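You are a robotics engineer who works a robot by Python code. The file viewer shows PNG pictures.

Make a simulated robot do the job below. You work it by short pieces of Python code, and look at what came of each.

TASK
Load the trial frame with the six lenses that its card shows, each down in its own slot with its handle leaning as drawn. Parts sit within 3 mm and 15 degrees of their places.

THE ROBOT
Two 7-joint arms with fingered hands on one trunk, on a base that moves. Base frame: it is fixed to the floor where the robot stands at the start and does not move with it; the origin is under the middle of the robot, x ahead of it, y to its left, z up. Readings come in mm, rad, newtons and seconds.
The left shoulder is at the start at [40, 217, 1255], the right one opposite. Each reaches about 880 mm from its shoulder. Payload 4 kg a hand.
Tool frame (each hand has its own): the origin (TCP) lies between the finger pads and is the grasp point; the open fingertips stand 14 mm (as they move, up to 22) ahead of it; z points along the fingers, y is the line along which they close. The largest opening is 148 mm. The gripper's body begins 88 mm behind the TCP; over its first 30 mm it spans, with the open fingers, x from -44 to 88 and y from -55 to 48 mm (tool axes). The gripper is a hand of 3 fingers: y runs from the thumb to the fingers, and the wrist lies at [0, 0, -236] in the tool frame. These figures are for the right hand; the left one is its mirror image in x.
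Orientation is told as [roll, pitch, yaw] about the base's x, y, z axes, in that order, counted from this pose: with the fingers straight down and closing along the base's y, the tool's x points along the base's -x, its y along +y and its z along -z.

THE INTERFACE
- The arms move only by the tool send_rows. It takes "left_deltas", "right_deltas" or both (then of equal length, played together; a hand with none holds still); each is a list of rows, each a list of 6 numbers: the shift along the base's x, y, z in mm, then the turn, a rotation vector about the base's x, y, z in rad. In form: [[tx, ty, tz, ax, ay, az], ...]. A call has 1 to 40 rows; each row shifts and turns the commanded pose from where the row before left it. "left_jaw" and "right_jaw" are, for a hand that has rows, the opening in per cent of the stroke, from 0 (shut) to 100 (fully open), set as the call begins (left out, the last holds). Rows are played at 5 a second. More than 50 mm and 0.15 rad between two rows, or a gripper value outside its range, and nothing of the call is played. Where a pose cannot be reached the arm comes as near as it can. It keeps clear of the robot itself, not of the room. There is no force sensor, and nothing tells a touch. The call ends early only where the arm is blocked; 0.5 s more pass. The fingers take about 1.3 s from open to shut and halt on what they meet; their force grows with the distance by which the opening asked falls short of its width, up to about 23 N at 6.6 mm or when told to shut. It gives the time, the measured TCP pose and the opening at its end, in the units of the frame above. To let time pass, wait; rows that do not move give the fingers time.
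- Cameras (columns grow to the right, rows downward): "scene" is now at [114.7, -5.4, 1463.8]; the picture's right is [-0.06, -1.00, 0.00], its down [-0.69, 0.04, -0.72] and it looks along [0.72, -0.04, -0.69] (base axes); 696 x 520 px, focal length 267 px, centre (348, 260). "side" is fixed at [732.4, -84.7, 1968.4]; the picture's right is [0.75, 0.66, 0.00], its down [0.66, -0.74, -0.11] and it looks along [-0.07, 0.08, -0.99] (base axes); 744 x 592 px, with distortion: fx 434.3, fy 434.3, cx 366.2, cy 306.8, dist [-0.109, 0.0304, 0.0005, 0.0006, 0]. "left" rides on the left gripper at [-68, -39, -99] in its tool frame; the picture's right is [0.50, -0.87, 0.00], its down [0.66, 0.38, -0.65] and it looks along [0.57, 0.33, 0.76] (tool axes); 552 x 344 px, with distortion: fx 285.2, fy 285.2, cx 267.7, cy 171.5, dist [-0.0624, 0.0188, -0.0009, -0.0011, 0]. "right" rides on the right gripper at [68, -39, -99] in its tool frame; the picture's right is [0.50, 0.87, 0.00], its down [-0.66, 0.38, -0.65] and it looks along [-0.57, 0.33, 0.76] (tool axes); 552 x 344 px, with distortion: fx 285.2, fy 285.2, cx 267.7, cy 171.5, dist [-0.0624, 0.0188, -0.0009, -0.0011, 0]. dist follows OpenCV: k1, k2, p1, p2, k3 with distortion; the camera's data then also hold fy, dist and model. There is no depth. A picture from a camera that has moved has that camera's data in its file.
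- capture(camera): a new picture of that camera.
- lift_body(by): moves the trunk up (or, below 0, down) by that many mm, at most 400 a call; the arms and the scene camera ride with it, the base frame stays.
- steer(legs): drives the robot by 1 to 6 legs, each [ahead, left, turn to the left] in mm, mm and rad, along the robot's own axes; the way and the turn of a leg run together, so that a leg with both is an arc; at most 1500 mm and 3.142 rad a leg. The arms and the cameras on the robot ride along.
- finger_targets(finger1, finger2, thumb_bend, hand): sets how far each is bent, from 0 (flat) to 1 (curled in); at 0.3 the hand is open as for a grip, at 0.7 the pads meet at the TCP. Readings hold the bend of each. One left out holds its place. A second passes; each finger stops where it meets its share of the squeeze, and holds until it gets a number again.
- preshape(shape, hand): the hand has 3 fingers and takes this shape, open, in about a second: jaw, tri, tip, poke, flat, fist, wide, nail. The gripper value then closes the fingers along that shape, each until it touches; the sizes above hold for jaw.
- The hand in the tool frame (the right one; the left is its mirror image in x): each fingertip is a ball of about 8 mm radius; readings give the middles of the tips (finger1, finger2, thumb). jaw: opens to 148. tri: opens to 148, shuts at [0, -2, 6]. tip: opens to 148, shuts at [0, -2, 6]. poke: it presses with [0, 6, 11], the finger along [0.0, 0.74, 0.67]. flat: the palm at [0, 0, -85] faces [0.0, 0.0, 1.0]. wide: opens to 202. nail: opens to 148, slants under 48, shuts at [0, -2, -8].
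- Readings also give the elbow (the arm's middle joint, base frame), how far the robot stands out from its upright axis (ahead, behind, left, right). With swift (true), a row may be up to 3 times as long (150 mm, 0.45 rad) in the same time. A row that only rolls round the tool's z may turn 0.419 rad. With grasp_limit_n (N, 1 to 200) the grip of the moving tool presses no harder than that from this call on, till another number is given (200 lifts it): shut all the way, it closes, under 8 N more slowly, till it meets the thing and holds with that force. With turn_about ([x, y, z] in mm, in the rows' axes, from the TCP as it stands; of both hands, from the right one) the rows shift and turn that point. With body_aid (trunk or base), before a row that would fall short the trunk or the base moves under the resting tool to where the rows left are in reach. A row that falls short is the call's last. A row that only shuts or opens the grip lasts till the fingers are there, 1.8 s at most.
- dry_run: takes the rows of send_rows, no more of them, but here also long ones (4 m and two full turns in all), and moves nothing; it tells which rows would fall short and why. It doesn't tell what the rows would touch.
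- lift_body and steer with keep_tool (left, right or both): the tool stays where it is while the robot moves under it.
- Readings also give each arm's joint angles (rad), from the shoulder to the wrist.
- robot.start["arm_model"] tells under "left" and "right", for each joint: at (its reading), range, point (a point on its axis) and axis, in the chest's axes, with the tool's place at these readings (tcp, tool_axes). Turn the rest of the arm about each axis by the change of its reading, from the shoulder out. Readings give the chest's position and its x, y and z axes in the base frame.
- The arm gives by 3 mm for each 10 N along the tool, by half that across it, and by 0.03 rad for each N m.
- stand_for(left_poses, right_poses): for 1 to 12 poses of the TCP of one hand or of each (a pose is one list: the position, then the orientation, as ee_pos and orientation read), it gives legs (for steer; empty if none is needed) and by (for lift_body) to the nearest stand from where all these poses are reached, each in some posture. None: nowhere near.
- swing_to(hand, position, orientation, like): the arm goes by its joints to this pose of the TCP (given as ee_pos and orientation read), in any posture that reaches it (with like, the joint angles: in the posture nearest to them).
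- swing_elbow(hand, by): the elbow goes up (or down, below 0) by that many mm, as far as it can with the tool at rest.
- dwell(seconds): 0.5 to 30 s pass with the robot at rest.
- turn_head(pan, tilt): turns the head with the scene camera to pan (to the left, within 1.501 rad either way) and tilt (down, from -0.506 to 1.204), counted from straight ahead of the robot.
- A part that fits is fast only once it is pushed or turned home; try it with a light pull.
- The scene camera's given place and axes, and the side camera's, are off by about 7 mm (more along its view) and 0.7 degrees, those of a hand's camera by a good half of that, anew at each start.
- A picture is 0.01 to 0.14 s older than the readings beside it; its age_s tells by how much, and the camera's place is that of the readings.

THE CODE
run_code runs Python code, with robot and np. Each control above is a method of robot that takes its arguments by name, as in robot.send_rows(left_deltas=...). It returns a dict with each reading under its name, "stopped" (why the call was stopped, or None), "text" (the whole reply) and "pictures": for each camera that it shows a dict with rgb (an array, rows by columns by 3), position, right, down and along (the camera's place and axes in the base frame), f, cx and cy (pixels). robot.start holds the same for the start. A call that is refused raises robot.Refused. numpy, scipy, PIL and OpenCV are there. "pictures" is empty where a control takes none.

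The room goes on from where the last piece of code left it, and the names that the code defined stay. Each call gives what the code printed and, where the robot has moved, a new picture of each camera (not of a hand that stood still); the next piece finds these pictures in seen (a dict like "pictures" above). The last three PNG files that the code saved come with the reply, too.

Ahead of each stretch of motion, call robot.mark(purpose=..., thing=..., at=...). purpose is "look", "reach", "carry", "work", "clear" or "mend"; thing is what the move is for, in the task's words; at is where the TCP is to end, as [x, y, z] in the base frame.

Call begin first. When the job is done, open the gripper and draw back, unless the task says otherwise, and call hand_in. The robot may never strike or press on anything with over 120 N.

Request:
begin()

```text
The code runs in /workdir/runs/start0.
t: 0.0
left_ee_pos: [481.2, 147.6, 1211.4]
left_orientation: [-0.001, 0.002, -0.001]
left_finger_gap: 148.0
left_shape: jaw
left_bend: [0.3, 0.3, 0.3]
left_fingertips: [[-70.9, 40.1, 5.9], [70.9, 40.9, 5.4], [-0.2, -82.4, 5.6]]
left_joint angles: [2.009, 0.555, -1.599, 1.665, -1.927, 2.152, -1.18]
left_elbow: [333.5, 382.2, 1395.7]
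right_ee_pos: [351.2, -149.8, 1231.6]
right_orientation: [0.001, 0.002, 0.0]
right_finger_gap: 147.7
right_shape: jaw
right_bend: [0.3, 0.3, 0.3]
right_fingertips: [[70.8, 41.1, 6.1], [-71.0, 41.2, 5.4], [0.0, -82.3, 6.1]]
right_joint angles: [1.908, 0.635, -1.211, 2.103, -1.95, 2.412, 2.258]
right_elbow: [331.1, -412.2, 1367.4]
trunk travel left (down, up): [-425.0, 81.0]
robot x, y, heading: [2.4, 5.5, -0.002]
stands out: [576.0, 276.0, 449.0, 483.0]
chest position: [4.9, -0.7, 1254.1]
chest axes: [[1.0, 0.0, -0.0045], [0.0, 1.0, 0.0001], [0.0045, -0.0001, 1.0]]
head pan, tilt: [-0.061, 0.763]
at 0 s; pictures: scene, right, left, side
```

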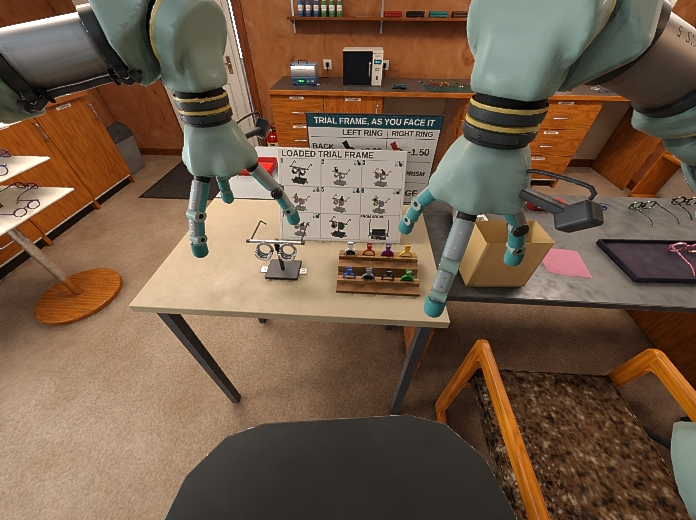

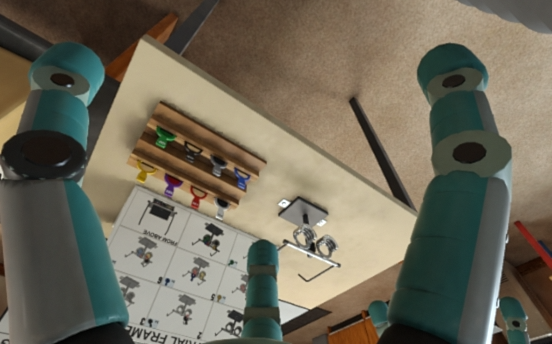

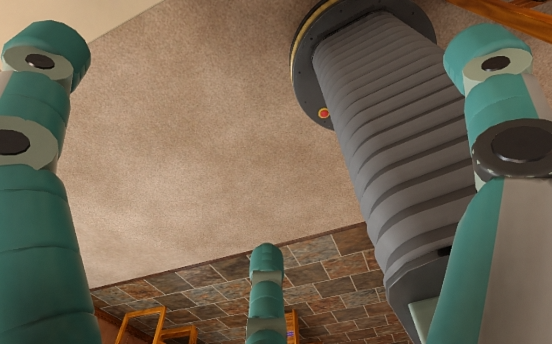

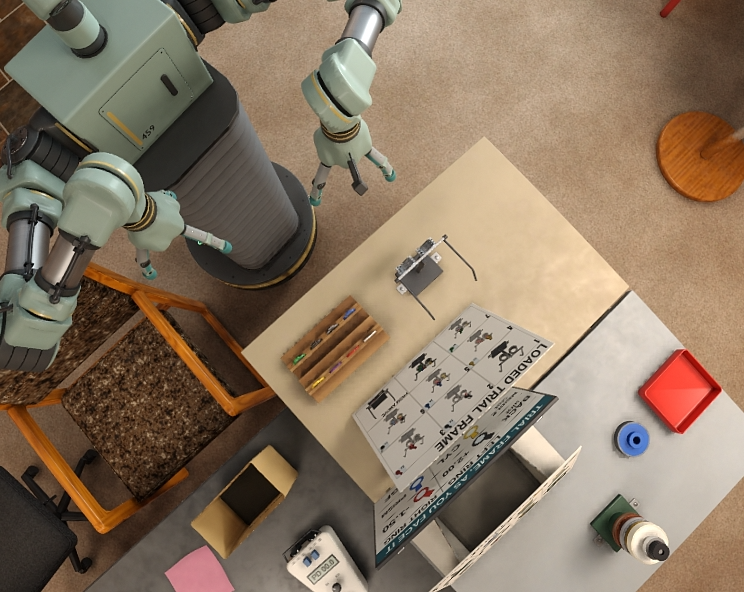

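```python
import numpy as np, cv2
from PIL import Image
print(robot.start.keys())
P=robot.start['pictures']
for k,v in P.items():
    print(k,{a:(b if a!='rgb' else b.shape) for a,b in v.items()})
def crop(img,box,s,name):
    x0,y0,x1,y1=box
    c=img[y0:y1,x0:x1]
    c=cv2.resize(c,None,fx=s,fy=s,interpolation=cv2.INTER_CUBIC)
    Image.fromarray(c).save(name)
crop(P['scene']['rgb'],(235,105,455,305),5,'a.png')
crop(P['side']['rgb'],(270,220,590,570),3,'b.png')
crop(P['right']['rgb'],(100,80,360,344),4,'c.png')
print(robot.start['arm_model'])
```

```text
dict_keys(['stopped', 'text', 't', 'left_ee_pos', 'left_orientation', 'left_finger_gap', 'left_shape', 'left_bend', 'left_fingertips', 'left_joint angles', 'left_elbow', 'right_ee_pos', 'right_orientation', 'right_finger_gap', 'right_shape', 'right_bend', 'right_fingertips', 'right_joint angles', 'right_elbow', 'trunk travel left (down, up)', 'robot x, y, heading', 'stands out', 'chest position', 'chest axes', 'head pan, tilt', 'pictures', 'arm_model'])
scene {'position': array([ 114.7,   -5.4, 1463.8]), 'right': array([-6.030e-02, -9.982e-01,  2.000e-04]), 'down': array([-0.6927,  0.0417, -0.72  ]), 'along': array([ 0.7187, -0.0436, -0.6939]), 'f': 266.7, 'cx': 348.0, 'cy': 260.0, 'age_s': 0.135, 'rgb': (520, 696, 3)}
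right {'position': array([ 285.3, -190.5, 1329.7]), 'right': array([-0.4996,  0.8662,  0.0016]), 'down': array([0.6568, 0.3777, 0.6526]), 'along': array([ 0.5647,  0.3271, -0.7577]), 'f': 285.2, 'cx': 267.7, 'cy': 171.5, 'fy': 285.2, 'dist': array([-0.0624,  0.0188, -0.0009, -0.0011,  0.    ]), 'model': 'radial', 'age_s': 0.129, 'rgb': (344, 552, 3)}
left {'position': array([ 550.3,  107.9, 1310.2]), 'right': array([-0.4979, -0.8672,  0.0022]), 'down': array([-0.6556,  0.378 ,  0.6538]), 'along': array([-0.5678,  0.3241, -0.7568]), 'f': 285.2, 'cx': 267.7, 'cy': 171.5, 'fy': 285.2, 'dist': array([-0.0624,  0.0188, -0.0009, -0.0011,  0.    ]), 'model': 'radial', 'age_s': 0.134, 'rgb': (344, 552, 3)}
side {'position': array([ 732.4,  -84.7, 1968.4]), 'right': array([0.7487, 0.663 , 0.    ]), 'down': array([ 0.6593, -0.7445, -0.1057]), 'along': array([-0.0701,  0.0791, -0.9944]), 'f': 434.3, 'cx': 366.2, 'cy': 306.8, 'fy': 434.3, 'dist': array([-0.109 ,  0.0304,  0.0005,  0.0006,  0.    ]), 'model': 'radial', 'age_s': 0.135, 'rgb': (592, 744, 3)}
{'left': {'at': [2.00887, 0.55449, -1.59855, 1.66504, -1.92772, 2.15147, -1.17984], 'range': [[-1.15192, 2.96706], [-0.40143, 2.56563], [-2.56563, 2.56563], [0.03491, 2.51327], [-2.86234, 2.86234], [-2.86234, 2.86234], [-3.00197, 3.00197]], 'point': [[34.4, 146.5, 1.0], [34.4, 216.7, 1.0], [118.6, 274.4, 40.8], [329.7, 383.5, 139.9], [390.7, 317.2, 166.1], [468.8, 148.0, 197.3], [469.2, 148.0, 142.3]], 'axis': [[0.0, -1.0, 0.0001], [-0.4282, 0.0001, 0.9037], [-0.7683, -0.5266, -0.364], [0.4148, 0.0235, -0.9096], [-0.4131, 0.8956, -0.1653], [0.3257, 0.8013, 0.5018], [-0.0076, 0.001, 1.0]], 'slides': [False, False, False, False, False, False, False], 'tcp': [470.6, 147.8, -38.4], 'tool_axes': [[-1.0, -0.0007, -0.0076], [-0.0007, 1.0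, -0.001], [0.0076, -0.001, -1.0]]}, 'right': {'at': [1.90747, 0.63495, -1.21073, 2.10242, -1.94988, 2.41239, 2.25776], 'range': [[-1.15192, 2.96706], [-0.40143, 2.56563], [-2.56563, 2.56563], [0.03491, 2.51327], [-2.86234, 2.86234], [-2.86234, 2.86234], [-3.00197, 3.00197]], 'point': [[34.4, -146.3, 1.0], [34.4, -216.4, 1.0], [117.5, -281.4, 30.5], [323.7, -410.4, 115.0], [346.4, -329.8, 157.4], [339.7, -150.3, 215.8], [340.1, -150.3, 160.8]], 'axis': [[0.0, -1.0, 0.0001], [0.3346, -0.0001, -0.9424], [0.7587, -0.593, 0.2695], [-0.51, -0.2835, 0.8121], [-0.0354, 0.9502, 0.3095], [-0.5456, 0.67, -0.5034], [0.0069, 0.0008, -1.0]], 'slides': [False, False, False, False, False, False, False], 'tcp': [341.3, -150.1, -19.8], 'tool_axes': [[-1.0, 0.0002, -0.0069], [0.0002, 1.0, 0.0008], [0.0069, 0.0008, -1.0]]}}
at 0 s; pictures: a.png, b.png, c.png
```

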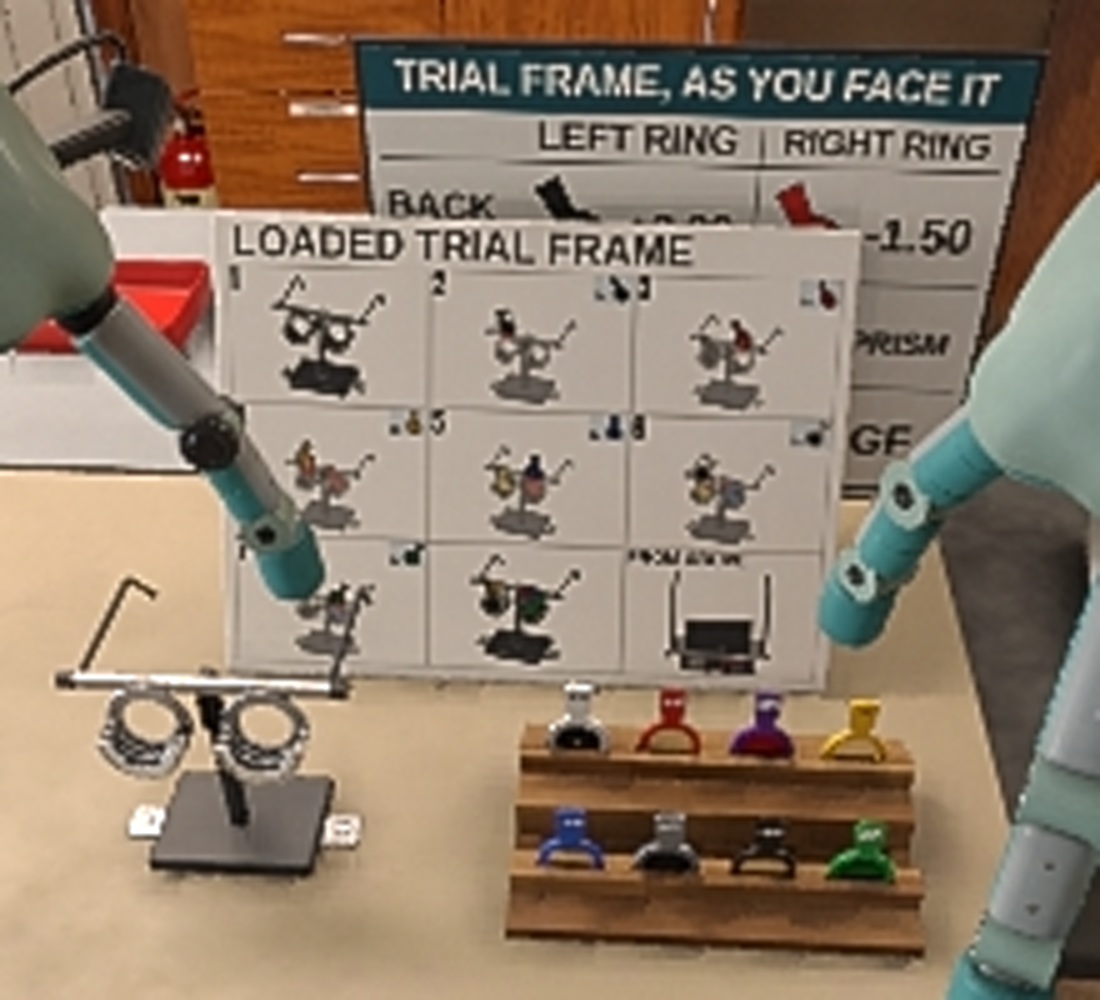

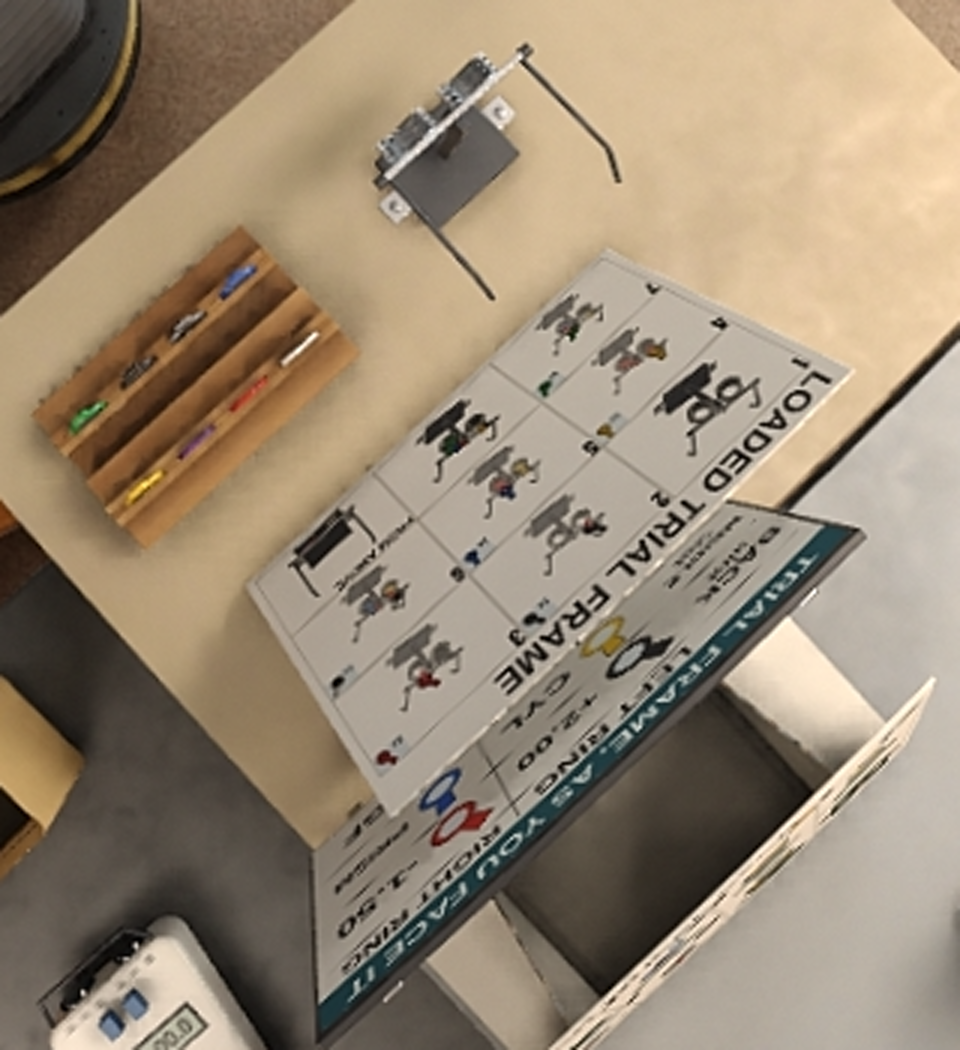

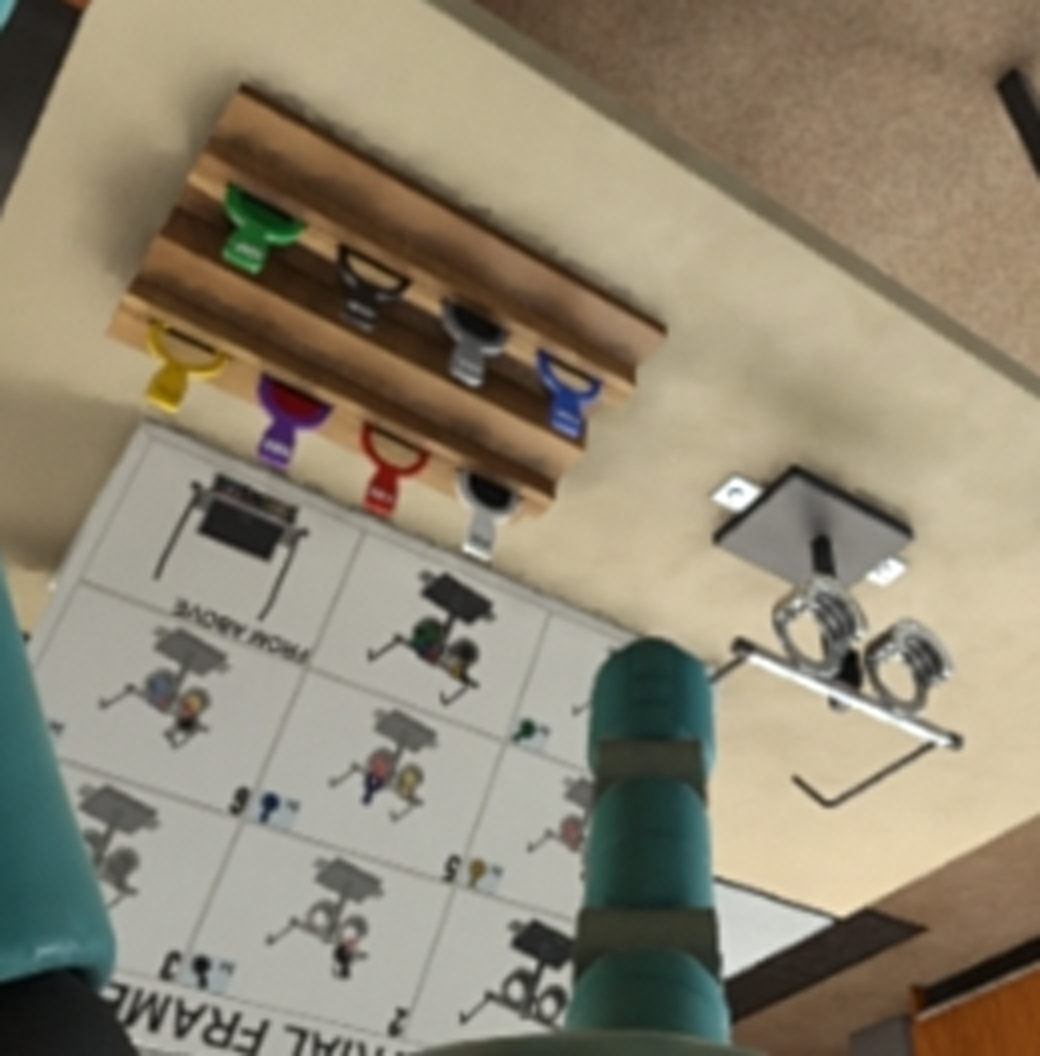

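```python
def KD(c):
    K=np.array([[c['f'],0,c['cx']],[0,c.get('fy',c['f']),c['cy']],[0,0,1.]])
    D=np.array(c.get('dist',np.zeros(5)),float)
    return K,D
def Rc(c):
    R=np.array([c['right'],c['down'],c['along']],float)
    u,s,vt=np.linalg.svd(R); return u@vt
def ray(c,uv):
    K,D=KD(c)
    p=cv2.undistortPointsIter(np.array(uv,float).reshape(-1,1,2),K,D,None,None,(3,50,1e-9)).reshape(-1,2)
    d=np.c_[p,np.ones(len(p))]@Rc(c)
    d/=np.linalg.norm(d,axis=1)[:,None]
    return d if np.ndim(uv)>1 else d[0]
def proj(c,X):
    K,D=KD(c)
    X=np.array(X,float)
    Y=(X.reshape(-1,3)-np.array(c['position']))@Rc(c).T
    p,_=cv2.projectPoints(Y,np.zeros(3),np.zeros(3),K,D)
    p=p.reshape(-1,2)
    return p if X.ndim>1 else p[0]
def tri(obs):
    A=np.zeros((3,3));b=np.zeros(3)
    for c,uv in obs:
        d=ray(c,uv);M=np.eye(3)-np.outer(d,d);A+=M;b+=M@np.array(c['position'])
    X=np.linalg.solve(A,b)
    return X,[np.round(proj(c,X)-uv,1) for c,uv in obs]
def onz(c,uv,z):
    d=ray(c,uv);p=np.array(c['position']);return p+d*(z-p[2])/d[2]
np.set_printoptions(precision=2,suppress=True,linewidth=160)
S,SD,RH=P['scene'],P['side'],P['right']
def a(u,v): return np.array([235+(u+.5)/5-.5,105+(v+.5)/5-.5])
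def b(u,v): return np.array([270+(u+.5)/3-.5,220+(v+.5)/3-.5])
def c(u,v): return np.array([100+(u+.5)/4-.5,80+(v+.5)/4-.5])
pts={'card TL':[(S,a(357,40)),(SD,b(864,530))],
'card TR':[(S,a(1047,57)),(SD,b(320,1040))],
'sheet TL':[(S,a(215,215)),(SD,b(853,370))],
'sheet TR':[(S,a(860,230)),(SD,b(388,818))],
'sheet BL':[(S,a(226,672)),(SD,b(607,250))],
'sheet BR':[(S,a(826,690)),(SD,b(248,582)),(RH,c(143,420))],
'bar L':[(S,a(63,681)),(SD,b(526,50)),(RH,c(957,742))],
'bar R':[(S,a(340,688)),(SD,b(380,182)),(RH,c(738,647))],
'rack FL':[(S,a(505,936)),(SD,b(243,226)),(RH,c(667,328))],
'rack FR':[(S,a(924,952)),(SD,b(33,413)),(RH,c(243,87))],
'screwL':[(S,a(147,822)),(SD,b(499,112)),(RH,c(886,571))],
'screwR':[(S,a(342,830)),(SD,b(395,207)),(RH,c(736,493))],
'green top':[(S,a(872,822)),(RH,c(243,270))],
'black top':[(S,a(772,819)),(RH,c(358,328))],
'grey top':[(S,a(670,815)),(RH,c(467,383))],
'blue top':[(S,a(568,810)),(RH,c(568,433))],
'white top':[(S,a(579,684)),(RH,c(478,556))],
'red top':[(S,a(674,690)),(RH,c(378,512))],
'purple top':[(S,a(769,694)),(RH,c(273,463))],
'yellow top':[(S,a(865,702)),(RH,c(161,408))],
}
for k,o in pts.items(): print(k,*tri(o))
```

```text
card TL [1031.9    73.69 1220.28] [array([-1.4, -0.3]), array([-1.7,  1.9])]
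card TR [ 985.16 -348.11 1215.45] [array([-1. ,  0.2]), array([-1.4,  1. ])]
sheet TL [ 997.05  170.86 1128.68] [array([-0.8, -0.2]), array([-0.8,  1. ])]
sheet TR [ 954.87 -242.58 1125.42] [array([-0.2,  0. ]), array([-0.2,  0.2])]
sheet BL [851.52 189.67 868.47] [array([-0.1, -0. ]), array([-0.1,  0.1])]
sheet BR [ 806.8  -225.49  870.14] [array([-0.2, -0.3]), array([-1.2,  1.4]), array([ 2., -0.])]
bar L [694.08 234.42 992.72] [array([0.9, 0.2]), array([0.3, 1.4]), array([2.4, 0.6])]
bar R [677.61  81.17 993.47] [array([1.2, 0.3]), array([0.2, 1.6]), array([3. , 0.9])]
rack FL [606.6   -1.98 864.98] [array([ 0.9, -0.4]), array([0.2, 0.9]), array([ 2.3, -0.2])]
rack FR [ 578.68 -237.22  868.9 ] [array([ 0.3, -0.7]), array([0.1, 0.2]), array([ 1.2, -0.9])]
screwL [707.   217.41 868.26] [array([ 0.9, -0.1]), array([0.2, 1.4]), array([2.4, 0.2])]
screwR [693.56  95.79 867.62] [array([ 1. , -0.1]), array([0.2, 1.1]), array([2.3, 0.2])]
green top [ 627.3  -207.66  926.95] [array([-0.2, -0.8]), array([ 0.3, -1.3])]
black top [ 634.57 -152.48  925.29] [array([-0.2, -0.8]), array([ 0.3, -1.2])]
grey top [642.39 -95.65 923.67] [array([-0.1, -0.7]), array([ 0.3, -1. ])]
blue top [650.87 -38.26 921.57] [array([-0.1, -0.4]), array([ 0.2, -0.6])]
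white top [727.06 -49.65 950.53] [array([-0. , -0.3]), array([ 0.1, -0.4])]
red top [ 720.39 -106.01  949.84] [array([-0. , -0.6]), array([ 0.3, -0.8])]
purple top [ 712.1  -161.71  950.71] [array([-0. , -0.5]), array([ 0.3, -0.8])]
yellow top [ 702.38 -217.17  950.66] [array([-0.1, -0.7]), array([ 0.4, -1.1])]
at 0 s; pictures: none, as the robot has not moved
```

```python
def rect(c,O,U,V,w,h,s,name=None,interp=cv2.INTER_CUBIC):
    uu,vv=np.meshgrid(np.arange(int(w*s))/s,np.arange(int(h*s))/s)
    X=np.array(O)+uu[...,None]*np.array(U)+vv[...,None]*np.array(V)
    p=proj(c,X.reshape(-1,3)).reshape(uu.shape+(2,)).astype(np.float32)
    im=cv2.remap(c['rgb'],p[...,0],p[...,1],interp)
    if name: Image.fromarray(im).save(name)
    return im
def unit(v): v=np.array(v,float); return v/np.linalg.norm(v)
TL=np.array([1031.9,73.7,1220.3]);TR=np.array([985.2,-348.1,1215.5])
U=unit((TR-TL)*[1,1,0])
rect(SD,TL-U*10+[0,0,10],U,[0,0,-1],450,380,2.4,'a.png')
TL2=np.array([997.05,170.86,1128.68]);BL2=np.array([851.52,189.67,868.47])
rect(SD,TL2-U*10,U,unit(BL2-TL2),440,310,2.6,'b.png')
rect(S,TL2-U*10,U,unit(BL2-TL2),440,310,2.6,'c.png')
print(U)
```

```text
[-0.11 -0.99 -0.  ]
at 0 s; pictures: a.png, b.png, c.png
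```

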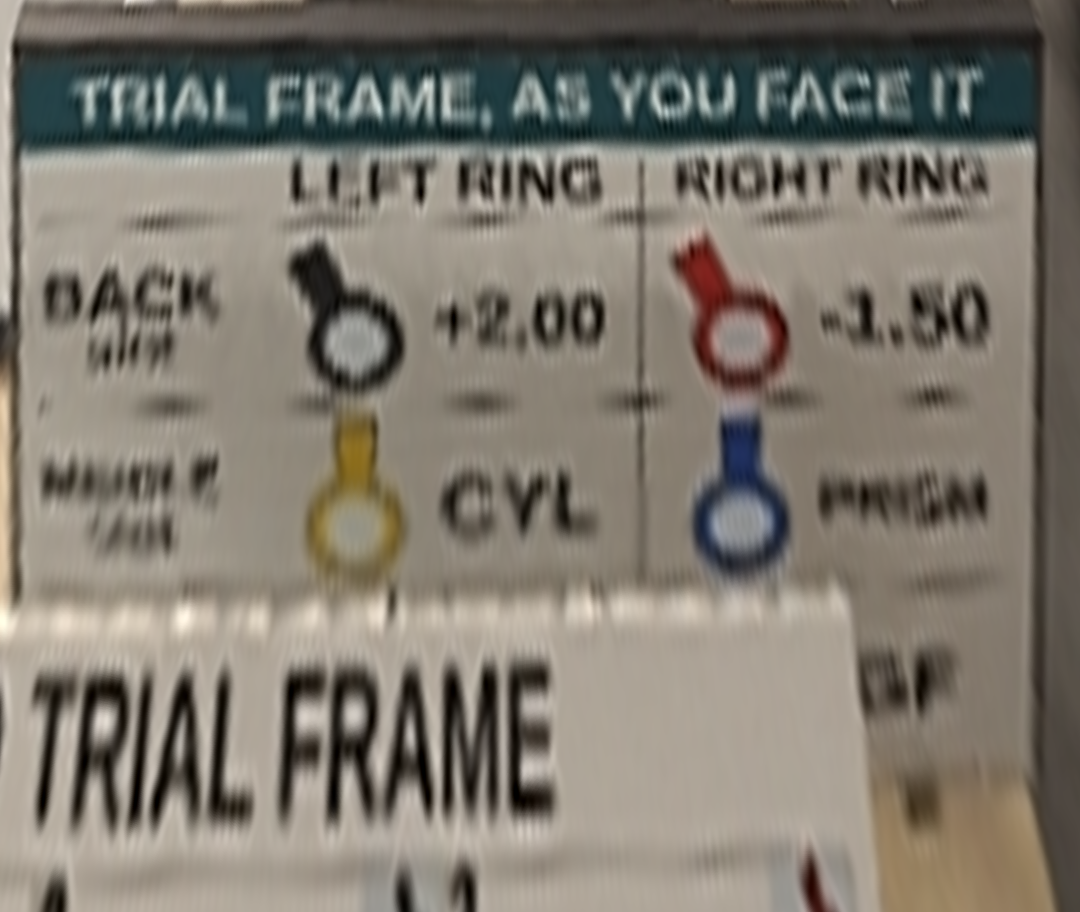

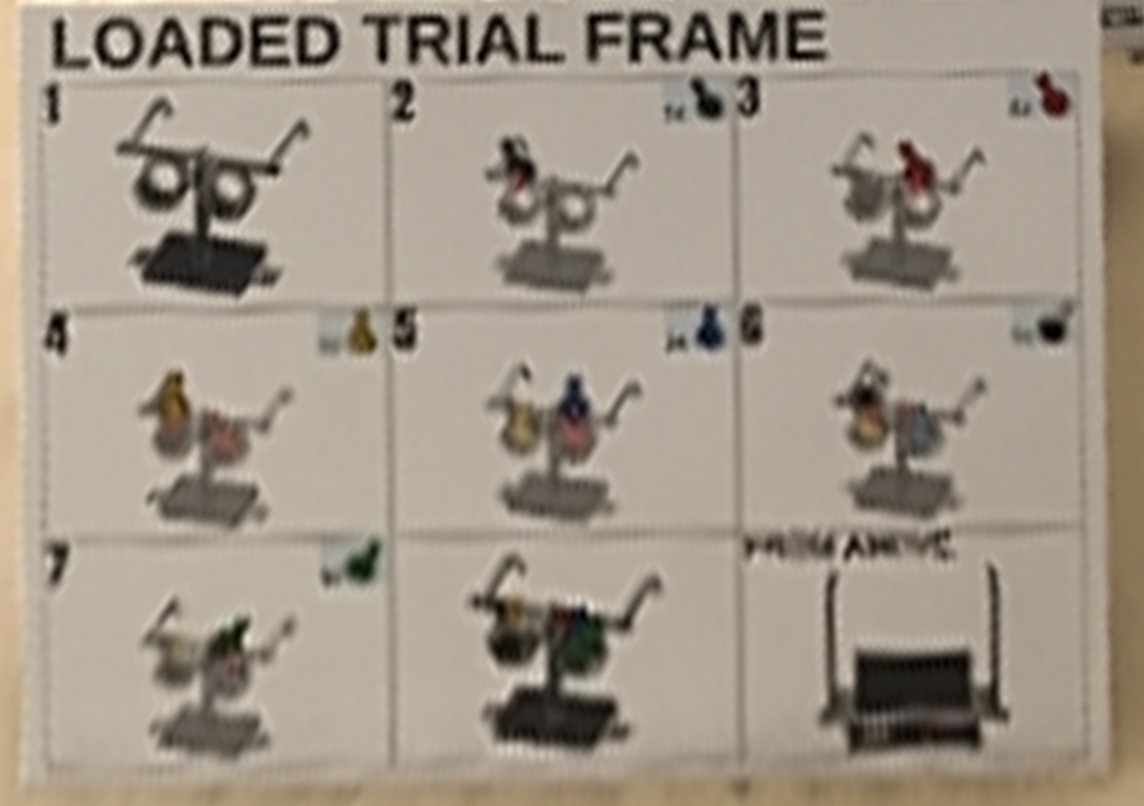

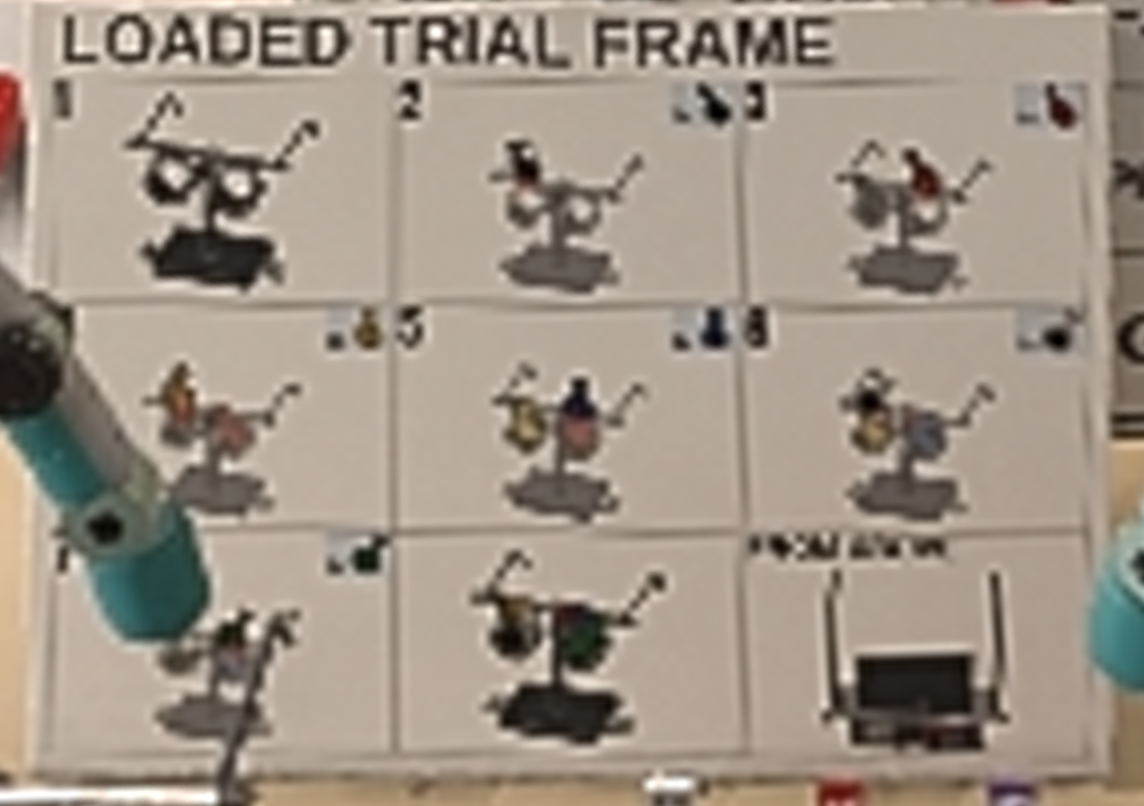

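```python
zt=867
for n,uv in {'table FL':(129,307),'table FR':(449,321)}.items(): print(n,onz(S,uv,zt))
for n,uv in {'table FL':(485,137),'table FR':(242,351),'BL':(630,289)}.items(): print(n,onz(SD,uv,zt))
print('legs',onz(S,(237,401),0),onz(S,(395,413),0))
print('chair arm',tri([(S,(483,343)),(SD,(234,410))]))
print('chair foot',onz(S,(441,423),0))
# top view from the side camera at several heights
rect(SD,[1100,600,867],[0,-1,0],[-1,0,0],1300,1300,0.8,'a.png')
crop(S['rgb'],(240,225,320,290),12,'b.png')
crop(RH['rgb'],(270,190,350,290),10,'c.png')
yaw=np.pi/2-0.11
for hand in ('right','left'):
  for yw in (yaw,yaw-np.pi):
    poses=[[630,-207,920,0,0,yw],[705,-217,945,0,0,yw],[650,-38,920,0,0,yw],[680,190,1060,0,0,yw],[675,125,990,0,0,yw]]
    print(hand,yw,robot.stand_for(**{hand+'_poses':poses}))
```

```text
table FL [584.4  564.08 867.  ]
table FR [ 488.28 -291.83  867.  ]
table FL [588.29 567.02 867.  ]
table FR [ 492.8  -291.77  867.  ]
BL [1148.78  504.39  867.  ]
legs [629.01 531.12   0.  ] [ 525.55 -264.      0.  ]
chair arm (array([ 544.16, -488.57,  630.91]), [array([-1. , -0.1]), array([-0.9,  0.4])])
chair foot [ 468.82 -478.08    0.  ]
right 1.4607963267948965 {'stopped': None, 'text': 'legs: [[225.0, 150.0, 0.0]]\nby: 0.0', 'legs': [[225.0, 150.0, 0.0]], 'by': 0.0, 'pictures': {}}
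right -1.6807963267948967 {'stopped': None, 'text': 'legs: [[225.0, 150.0, 0.0]]\nby: 0.0', 'legs': [[225.0, 150.0, 0.0]], 'by': 0.0, 'pictures': {}}
left 1.4607963267948965 {'stopped': None, 'text': 'legs: [[225.0, -75.0, 0.0], [0.0, 0.0, -0.262]]\nby: 0.0', 'legs': [[225.0, -75.0, 0.0], [0.0, 0.0, -0.262]], 'by': 0.0, 'pictures': {}}
left -1.6807963267948967 {'stopped': None, 'text': 'legs: [[225.0, -75.0, 0.0], [0.0, 0.0, -0.262]]\nby: 0.0', 'legs': [[225.0, -75.0, 0.0], [0.0, 0.0, -0.262]], 'by': 0.0, 'pictures': {}}
at 0 s; pictures: scene, side, a.png, b.png, c.png
```

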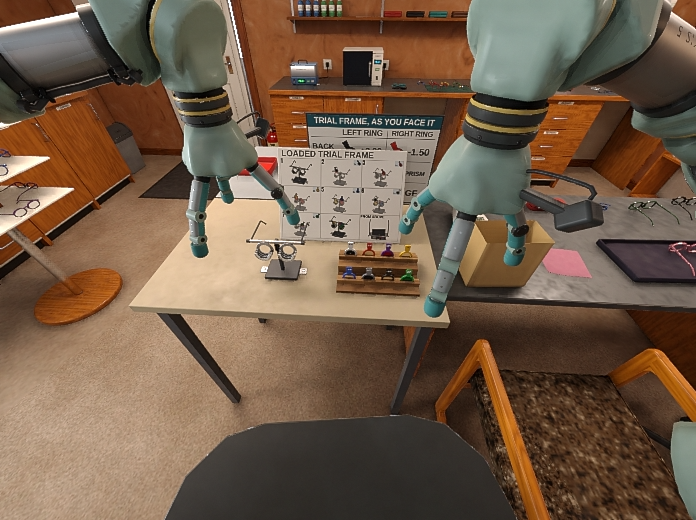

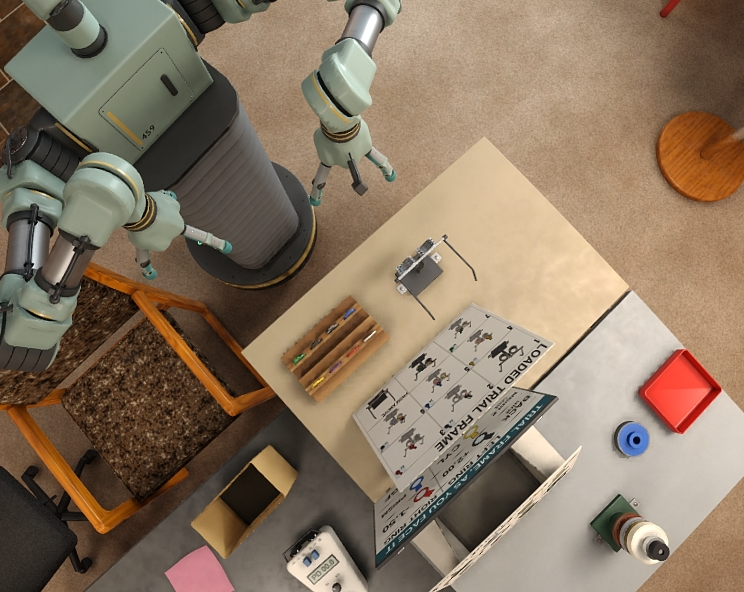

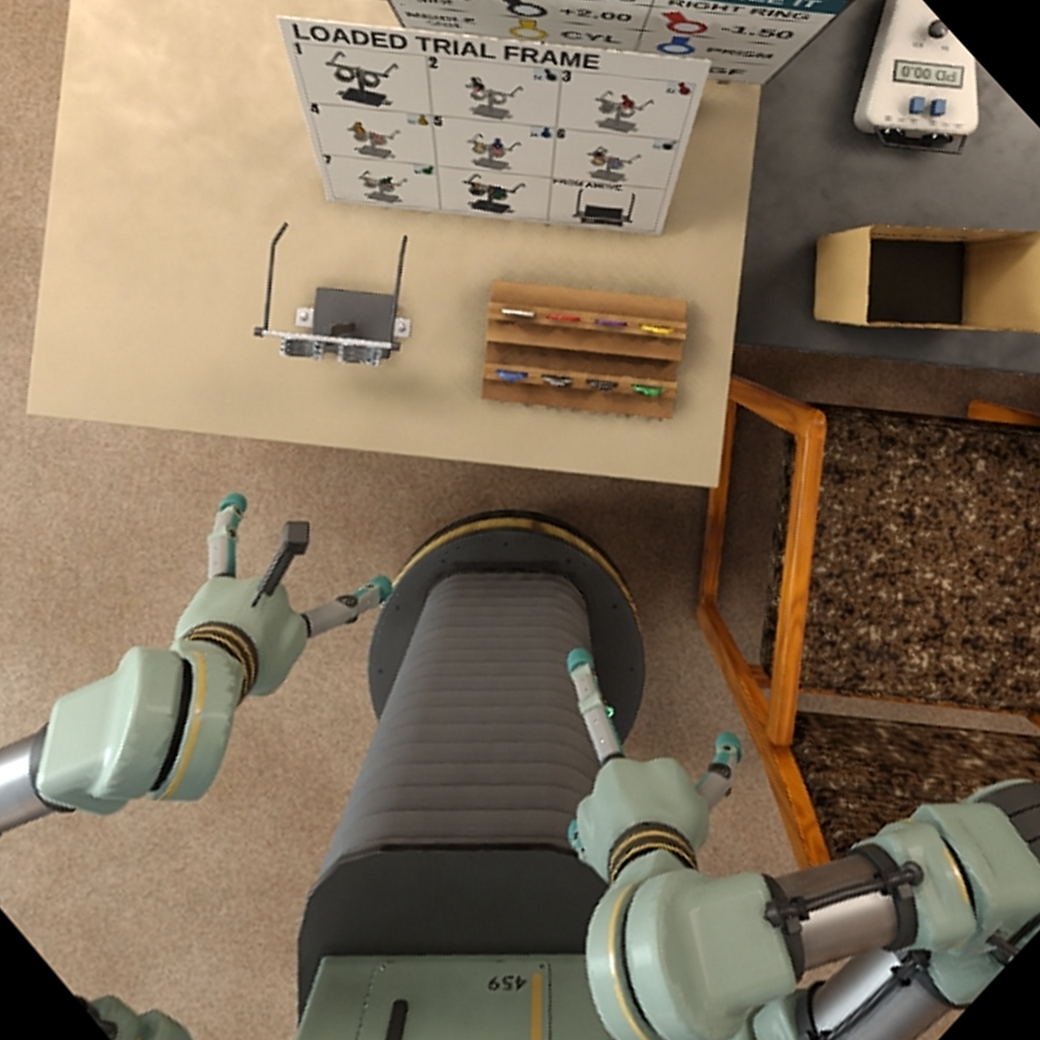

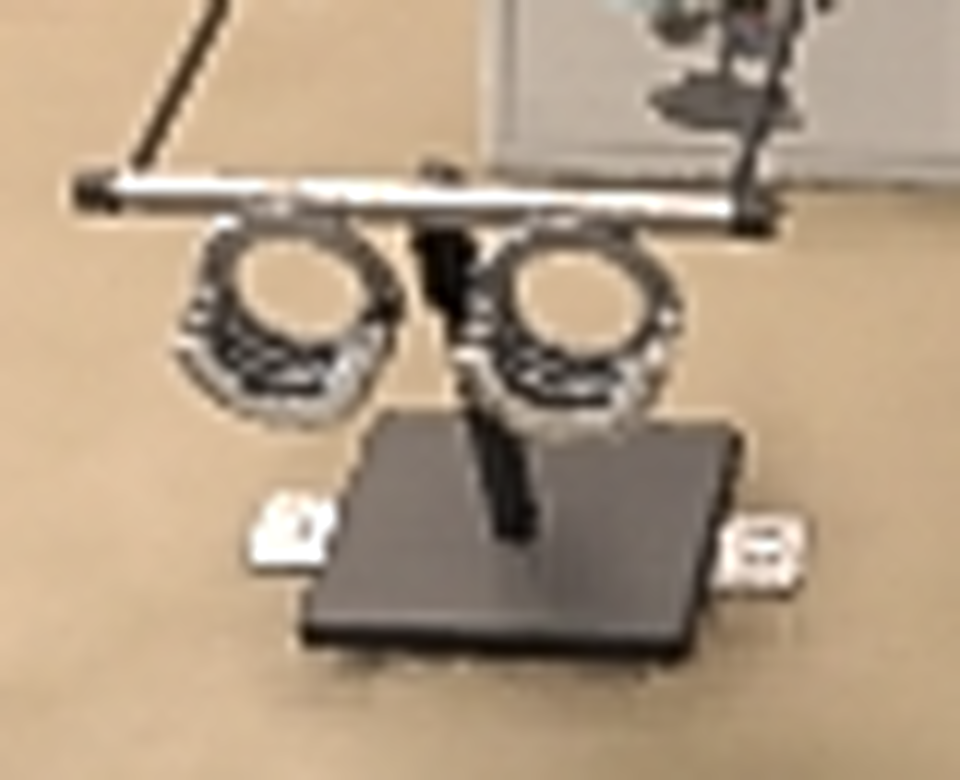

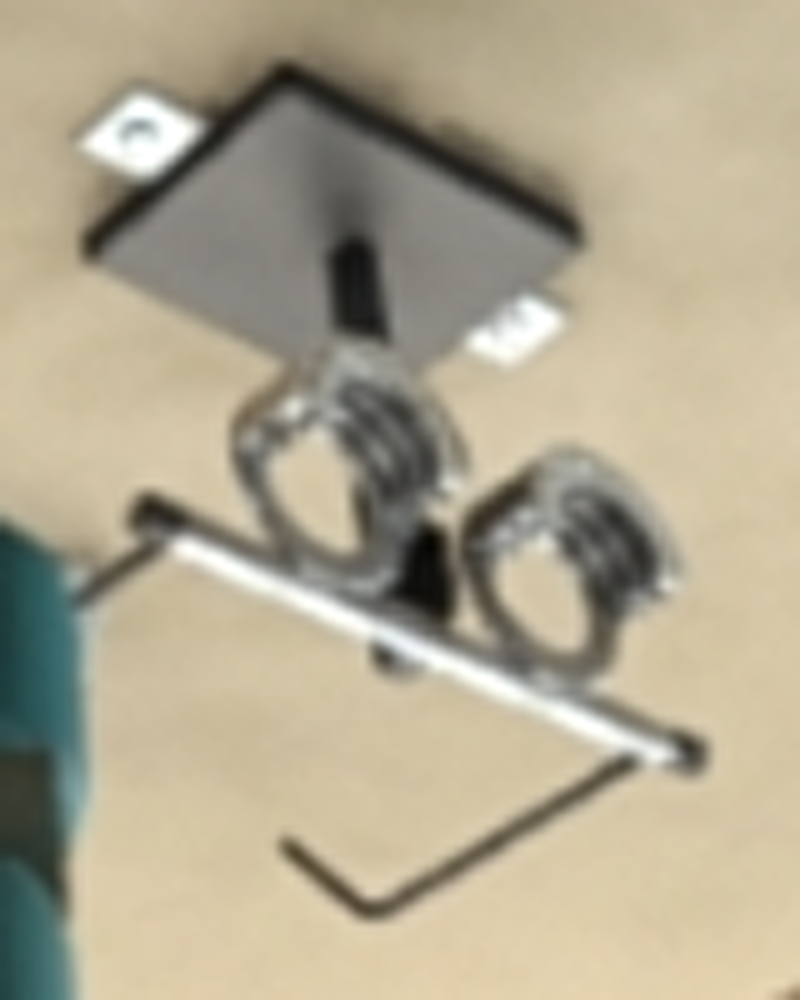

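```python
from scipy.spatial.transform import Rotation as Rot
from scipy.optimize import least_squares
AM=robot.start['arm_model']
R0=np.diag([-1.,1,-1])
def ori2R(o): return Rot.from_euler('xyz',o).as_matrix()@R0
def R2ori(R): return Rot.from_matrix(R@R0.T).as_euler('xyz')
def fk(hand,q,chest):
    m=AM[hand];R=np.eye(3);t=np.zeros(3);pts=[]
    for i in range(7):
        p=np.array(m['point'][i]);ax=unit(m['axis'][i])
        pts.append(R@p+t)
        Ri=Rot.from_rotvec(ax*(q[i]-m['at'][i])).as_matrix()
        t=R@(p-Ri@p)+t;R=R@Ri
    cp,cR=chest
    T=np.array(m['tool_axes']).T
    return cp+cR@(R@np.array(m['tcp'])+t), cR@R@T, [cp+cR@p for p in pts]
def ik(hand,p,R,chest,q0):
    rg=np.array(AM[hand]['range'])
    def f(q):
        pp,RR,_=fk(hand,q,chest)
        return np.r_[pp-p,300*Rot.from_matrix(RR@R.T).as_rotvec(),0.5*(q-q0)]
    s=least_squares(f,np.clip(q0,rg[:,0]+.06,rg[:,1]-.06),bounds=(rg[:,0]+.05,rg[:,1]-.05))
    return s.x,np.linalg.norm(s.fun[:6])
def chest_at(x,y,h,dz=0): 
    R=Rot.from_euler('z',h).as_matrix(); return np.array([x,y,1254.+dz]),R
th=-0.11
N=np.array([np.cos(th),np.sin(th),0]); Lf=np.array([-np.sin(th),np.cos(th),0]); Z=np.array([0,0,1.])
def Rgrip(lean):  # lean>0: handle to the left
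    R=ori2R([0,0,np.pi/2+th]); return Rot.from_rotvec(-N*lean).as_matrix()@R
print(Rgrip(0.5))
CL=np.array([678,190,963.]);CR=np.array([671,126,963.])
tg=[('black',[634,-152,925],0),('Lback',CL,30),('red',[720,-106,950],0),('Rback',CR,30),('yellow',[702,-217,950],0),('Lmid',CL,0),('green',[627,-207,925],0),('Lfront',CL,-30),('Rfront',CR,-30)]
for st in [(225,150,0,0),(260,150,-0.11,0),(260,150,-0.11,-80),(280,120,0,0)]:
    ch=chest_at(*st);q=np.array(AM['right']['at']);print(st)
    for n,p,l in tg:
        R=Rgrip(np.radians(l));p=np.array(p,float)
        if n[0] in 'LR': p=p-R[:,2]*45
        q,e=ik('right',p,R,ch,q)
        print('  ',n,q,round(e,1),fk('right',q,ch)[2][3].round())
```

```text
[[-0.1  -0.99 -0.05]
 [-0.87  0.11 -0.48]
 [ 0.48 -0.   -0.88]]
(225, 150, 0, 0)
   black [ 1.46  1.04 -1.75  2.04 -2.23  1.61  0.65] 0.0 [ 468. -367. 1226.]
   Lback [ 1.67 -0.33 -1.95  1.04 -2.14  2.24  0.62] 0.0 [ 595.   79. 1280.]
   red [ 1.51  0.8  -1.72  1.73 -2.14  1.67  0.54] 0.0 [ 534. -308. 1236.]
   Rback [ 1.7  -0.13 -1.94  1.35 -2.14  2.19  0.76] 0.0 [ 616.    9. 1292.]
   yellow [ 1.59  1.03 -1.83  1.71 -2.06  1.59  0.32] 0.0 [ 474. -364. 1252.]
   Lmid [ 1.6   0.13 -1.66  1.62 -2.1   1.79  1.04] 0.0 [ 625.  -83. 1266.]
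   green [ 1.53  1.16 -1.84  2.   -2.17  1.54  0.52] 0.0 [ 431. -390. 1240.]
   Lfront [ 1.36  0.51 -1.45  1.93 -2.08  1.33  1.13] 0.0 [ 587. -218. 1189.]
   Rfront [ 1.34  0.68 -1.44  2.01 -2.02  1.32  1.03] 0.0 [ 555. -274. 1192.]
(260, 150, -0.11, 0)
   black [ 1.47  0.94 -1.77  2.08 -2.24  1.62  0.68] 0.0 [ 475. -372. 1226.]
   Lback [ 1.49 -0.35 -1.63  1.17 -2.81  2.71  0.36] 10.9 [ 617.   48. 1226.]
   red [ 1.11  0.66 -1.12  1.78 -2.7   2.25  0.2 ] 0.0 [ 527. -301. 1134.]
   Rback [ 1.5  -0.2  -1.65  1.39 -2.76  2.7   0.44] 0.0 [ 631.   -7. 1230.]
   yellow [ 1.14  0.92 -1.18  1.76 -2.5   2.05  0.09] 0.0 [ 466. -366. 1166.]
   Lmid [ 1.31 -0.01 -1.3   1.66 -2.7   2.37  0.71] 0.0 [ 627.  -75. 1171.]
   green [ 1.01  1.05 -1.17  2.04 -2.49  1.97  0.28] 0.0 [ 416. -391. 1157.]
   Lfront [ 0.99  0.28 -0.99  1.97 -2.54  1.94  0.8 ] 0.0 [ 570. -178. 1074.]
   Rfront [ 0.96  0.44 -0.92  2.05 -2.46  1.94  0.73] 0.0 [ 544. -233. 1075.]
(260, 150, -0.11, -80)
   black [ 1.62  0.97 -1.69  2.13 -2.15  1.8   0.59] 0.0 [ 469. -377. 1183.]
   Lback [ 1.68 -0.35 -1.6   1.17 -2.73  2.81  0.26] 10.5 [ 616.   48. 1211.]
   red [ 1.28  0.67 -1.11  1.8  -2.66  2.42  0.13] 0.0 [ 542. -305. 1103.]
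   Rback [ 1.69 -0.19 -1.62  1.39 -2.68  2.81  0.34] 0.0 [ 630.   -8. 1215.]
   yellow [ 1.33  0.93 -1.18  1.78 -2.48  2.24  0.01] 0.0 [ 475. -369. 1129.]
   Lmid [ 1.46 -0.03 -1.22  1.64 -2.65  2.51  0.64] 0.0 [ 636.  -69. 1148.]
   green [ 1.17  1.06 -1.11  2.09 -2.46  2.2   0.19] 0.0 [ 426. -394. 1111.]
   Lfront [ 1.12  0.22 -0.88  1.97 -2.53  2.14  0.78] 0.0 [ 597. -162. 1037.]
   Rfront [ 1.09  0.38 -0.81  2.06 -2.45  2.16  0.71] 0.0 [ 574. -218. 1034.]
(280, 120, 0, 0)
   black [ 1.45  1.05 -1.78  2.26 -2.31  1.64  0.86] 0.0 [ 519. -399. 1224.]
   Lback [ 1.56 -0.35 -1.74  1.16 -2.48  2.51  0.63] 0.0 [ 647.   57. 1248.]
   red [ 1.25  0.82 -1.37  1.97 -2.43  1.99  0.58] 0.0 [ 573. -344. 1177.]
   Rback [ 1.57 -0.16 -1.74  1.47 -2.43  2.48  0.77] 0.0 [ 670.  -10. 1252.]
   yellow [ 1.35  1.1  -1.52  1.97 -2.27  1.78  0.43] 0.0 [ 501. -409. 1215.]
   Lmid [ 1.45  0.06 -1.47  1.75 -2.37  2.07  1.09] 0.0 [ 679.  -88. 1216.]
   green [ 1.27  1.21 -1.57  2.23 -2.34  1.7   0.63] 0.0 [ 464. -428. 1210.]
   Lfront [ 1.18  0.42 -1.26  2.09 -2.36  1.61  1.22] 0.0 [ 638. -218. 1133.]
   Rfront [ 1.15  0.6  -1.22  2.2  -2.29  1.58  1.15] 0.0 [ 609. -280. 1136.]
at 0 s; pictures: none, as the robot has not moved
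```

```python
robot.mark(purpose="reach",thing="the lens rack and trial frame",at=[606,65,1231])
r=robot.steer(legs=[[255,215,0]])
print(r['text'])
```

```text
t: 3.1
left_ee_pos: [739.6, 360.5, 1211.8]
left_orientation: [0.0, 0.001, -0.008]
left_finger_gap: 148.0
left_shape: jaw
left_bend: [0.3, 0.3, 0.3]
left_fingertips: [[-70.9, 40.1, 5.9], [70.9, 40.9, 5.4], [-0.2, -82.4, 5.6]]
left_joint angles: [2.009, 0.555, -1.599, 1.665, -1.927, 2.152, -1.18]
left_elbow: [597.3, 600.1, 1393.7]
right_ee_pos: [608.7, 64.2, 1230.2]
right_orientation: [0.003, 0.001, -0.007]
right_finger_gap: 147.7
right_shape: jaw
right_bend: [0.3, 0.3, 0.3]
right_fingertips: [[70.8, 41.1, 6.1], [-71.0, 41.2, 5.4], [0.0, -82.3, 6.1]]
right_joint angles: [1.908, 0.635, -1.211, 2.103, -1.95, 2.412, 2.258]
right_elbow: [585.3, -194.8, 1368.5]
trunk travel left (down, up): [-425.0, 81.0]
robot x, y, heading: [258.6, 215.3, -0.008]
stands out: [575.0, 276.0, 448.0, 483.0]
chest position: [264.7, 217.7, 1254.0]
chest axes: [[1.0, -0.0075, -0.004], [0.0075, 1.0, 0.0003], [0.004, -0.0003, 1.0]]
head pan, tilt: [-0.061, 0.763]
at 3 s; pictures: scene, right, left, side
```

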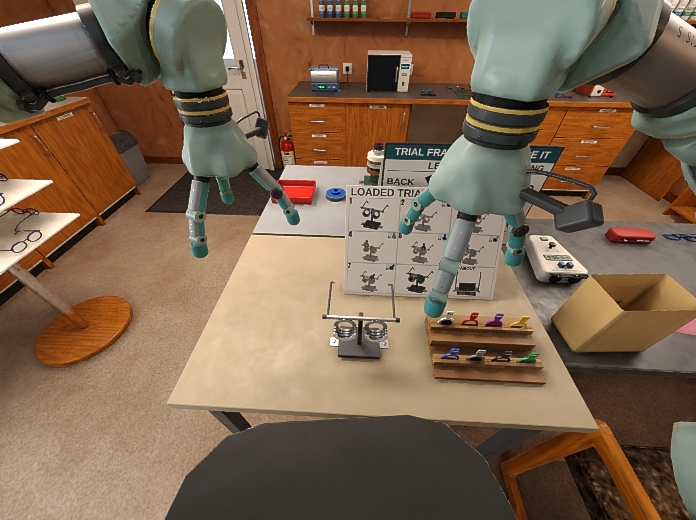

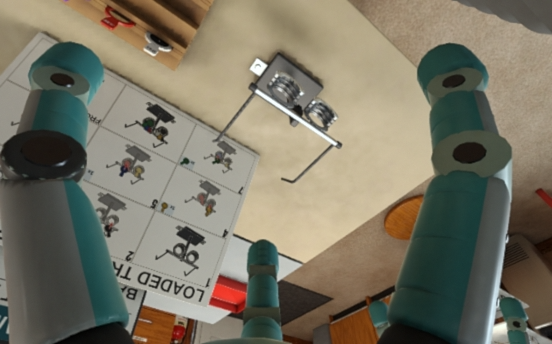

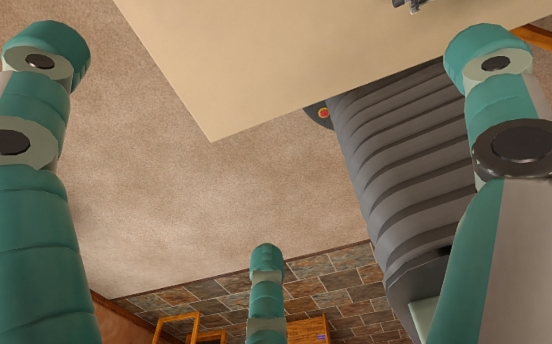

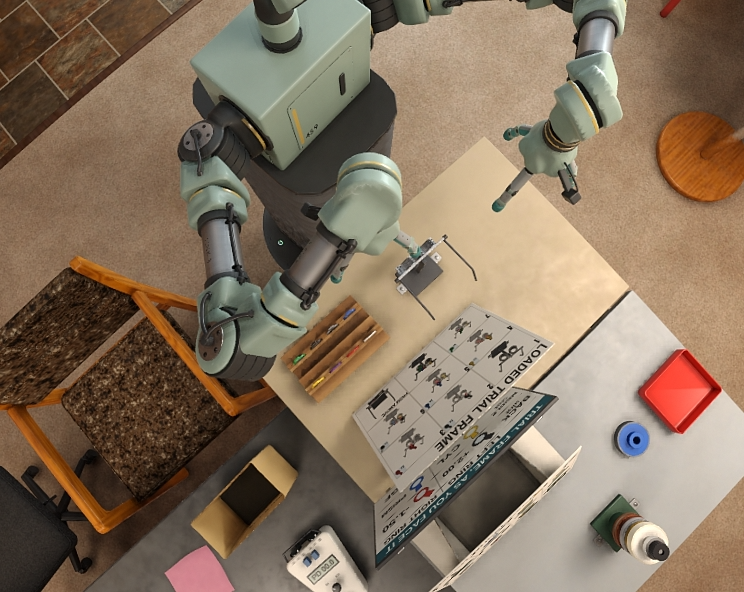

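```python
V1=dict(seen); st=r
crop(V1['scene']['rgb'],(315,275,410,365),11,'a.png')
crop(V1['right']['rgb'],(240,45,350,160),9,'b.png')
rect(V1['right'],TL2-U*10,U,unit(BL2-TL2),440,310,2.6,'c.png')
```

```text
at 3 s; pictures: a.png, b.png, c.png
```

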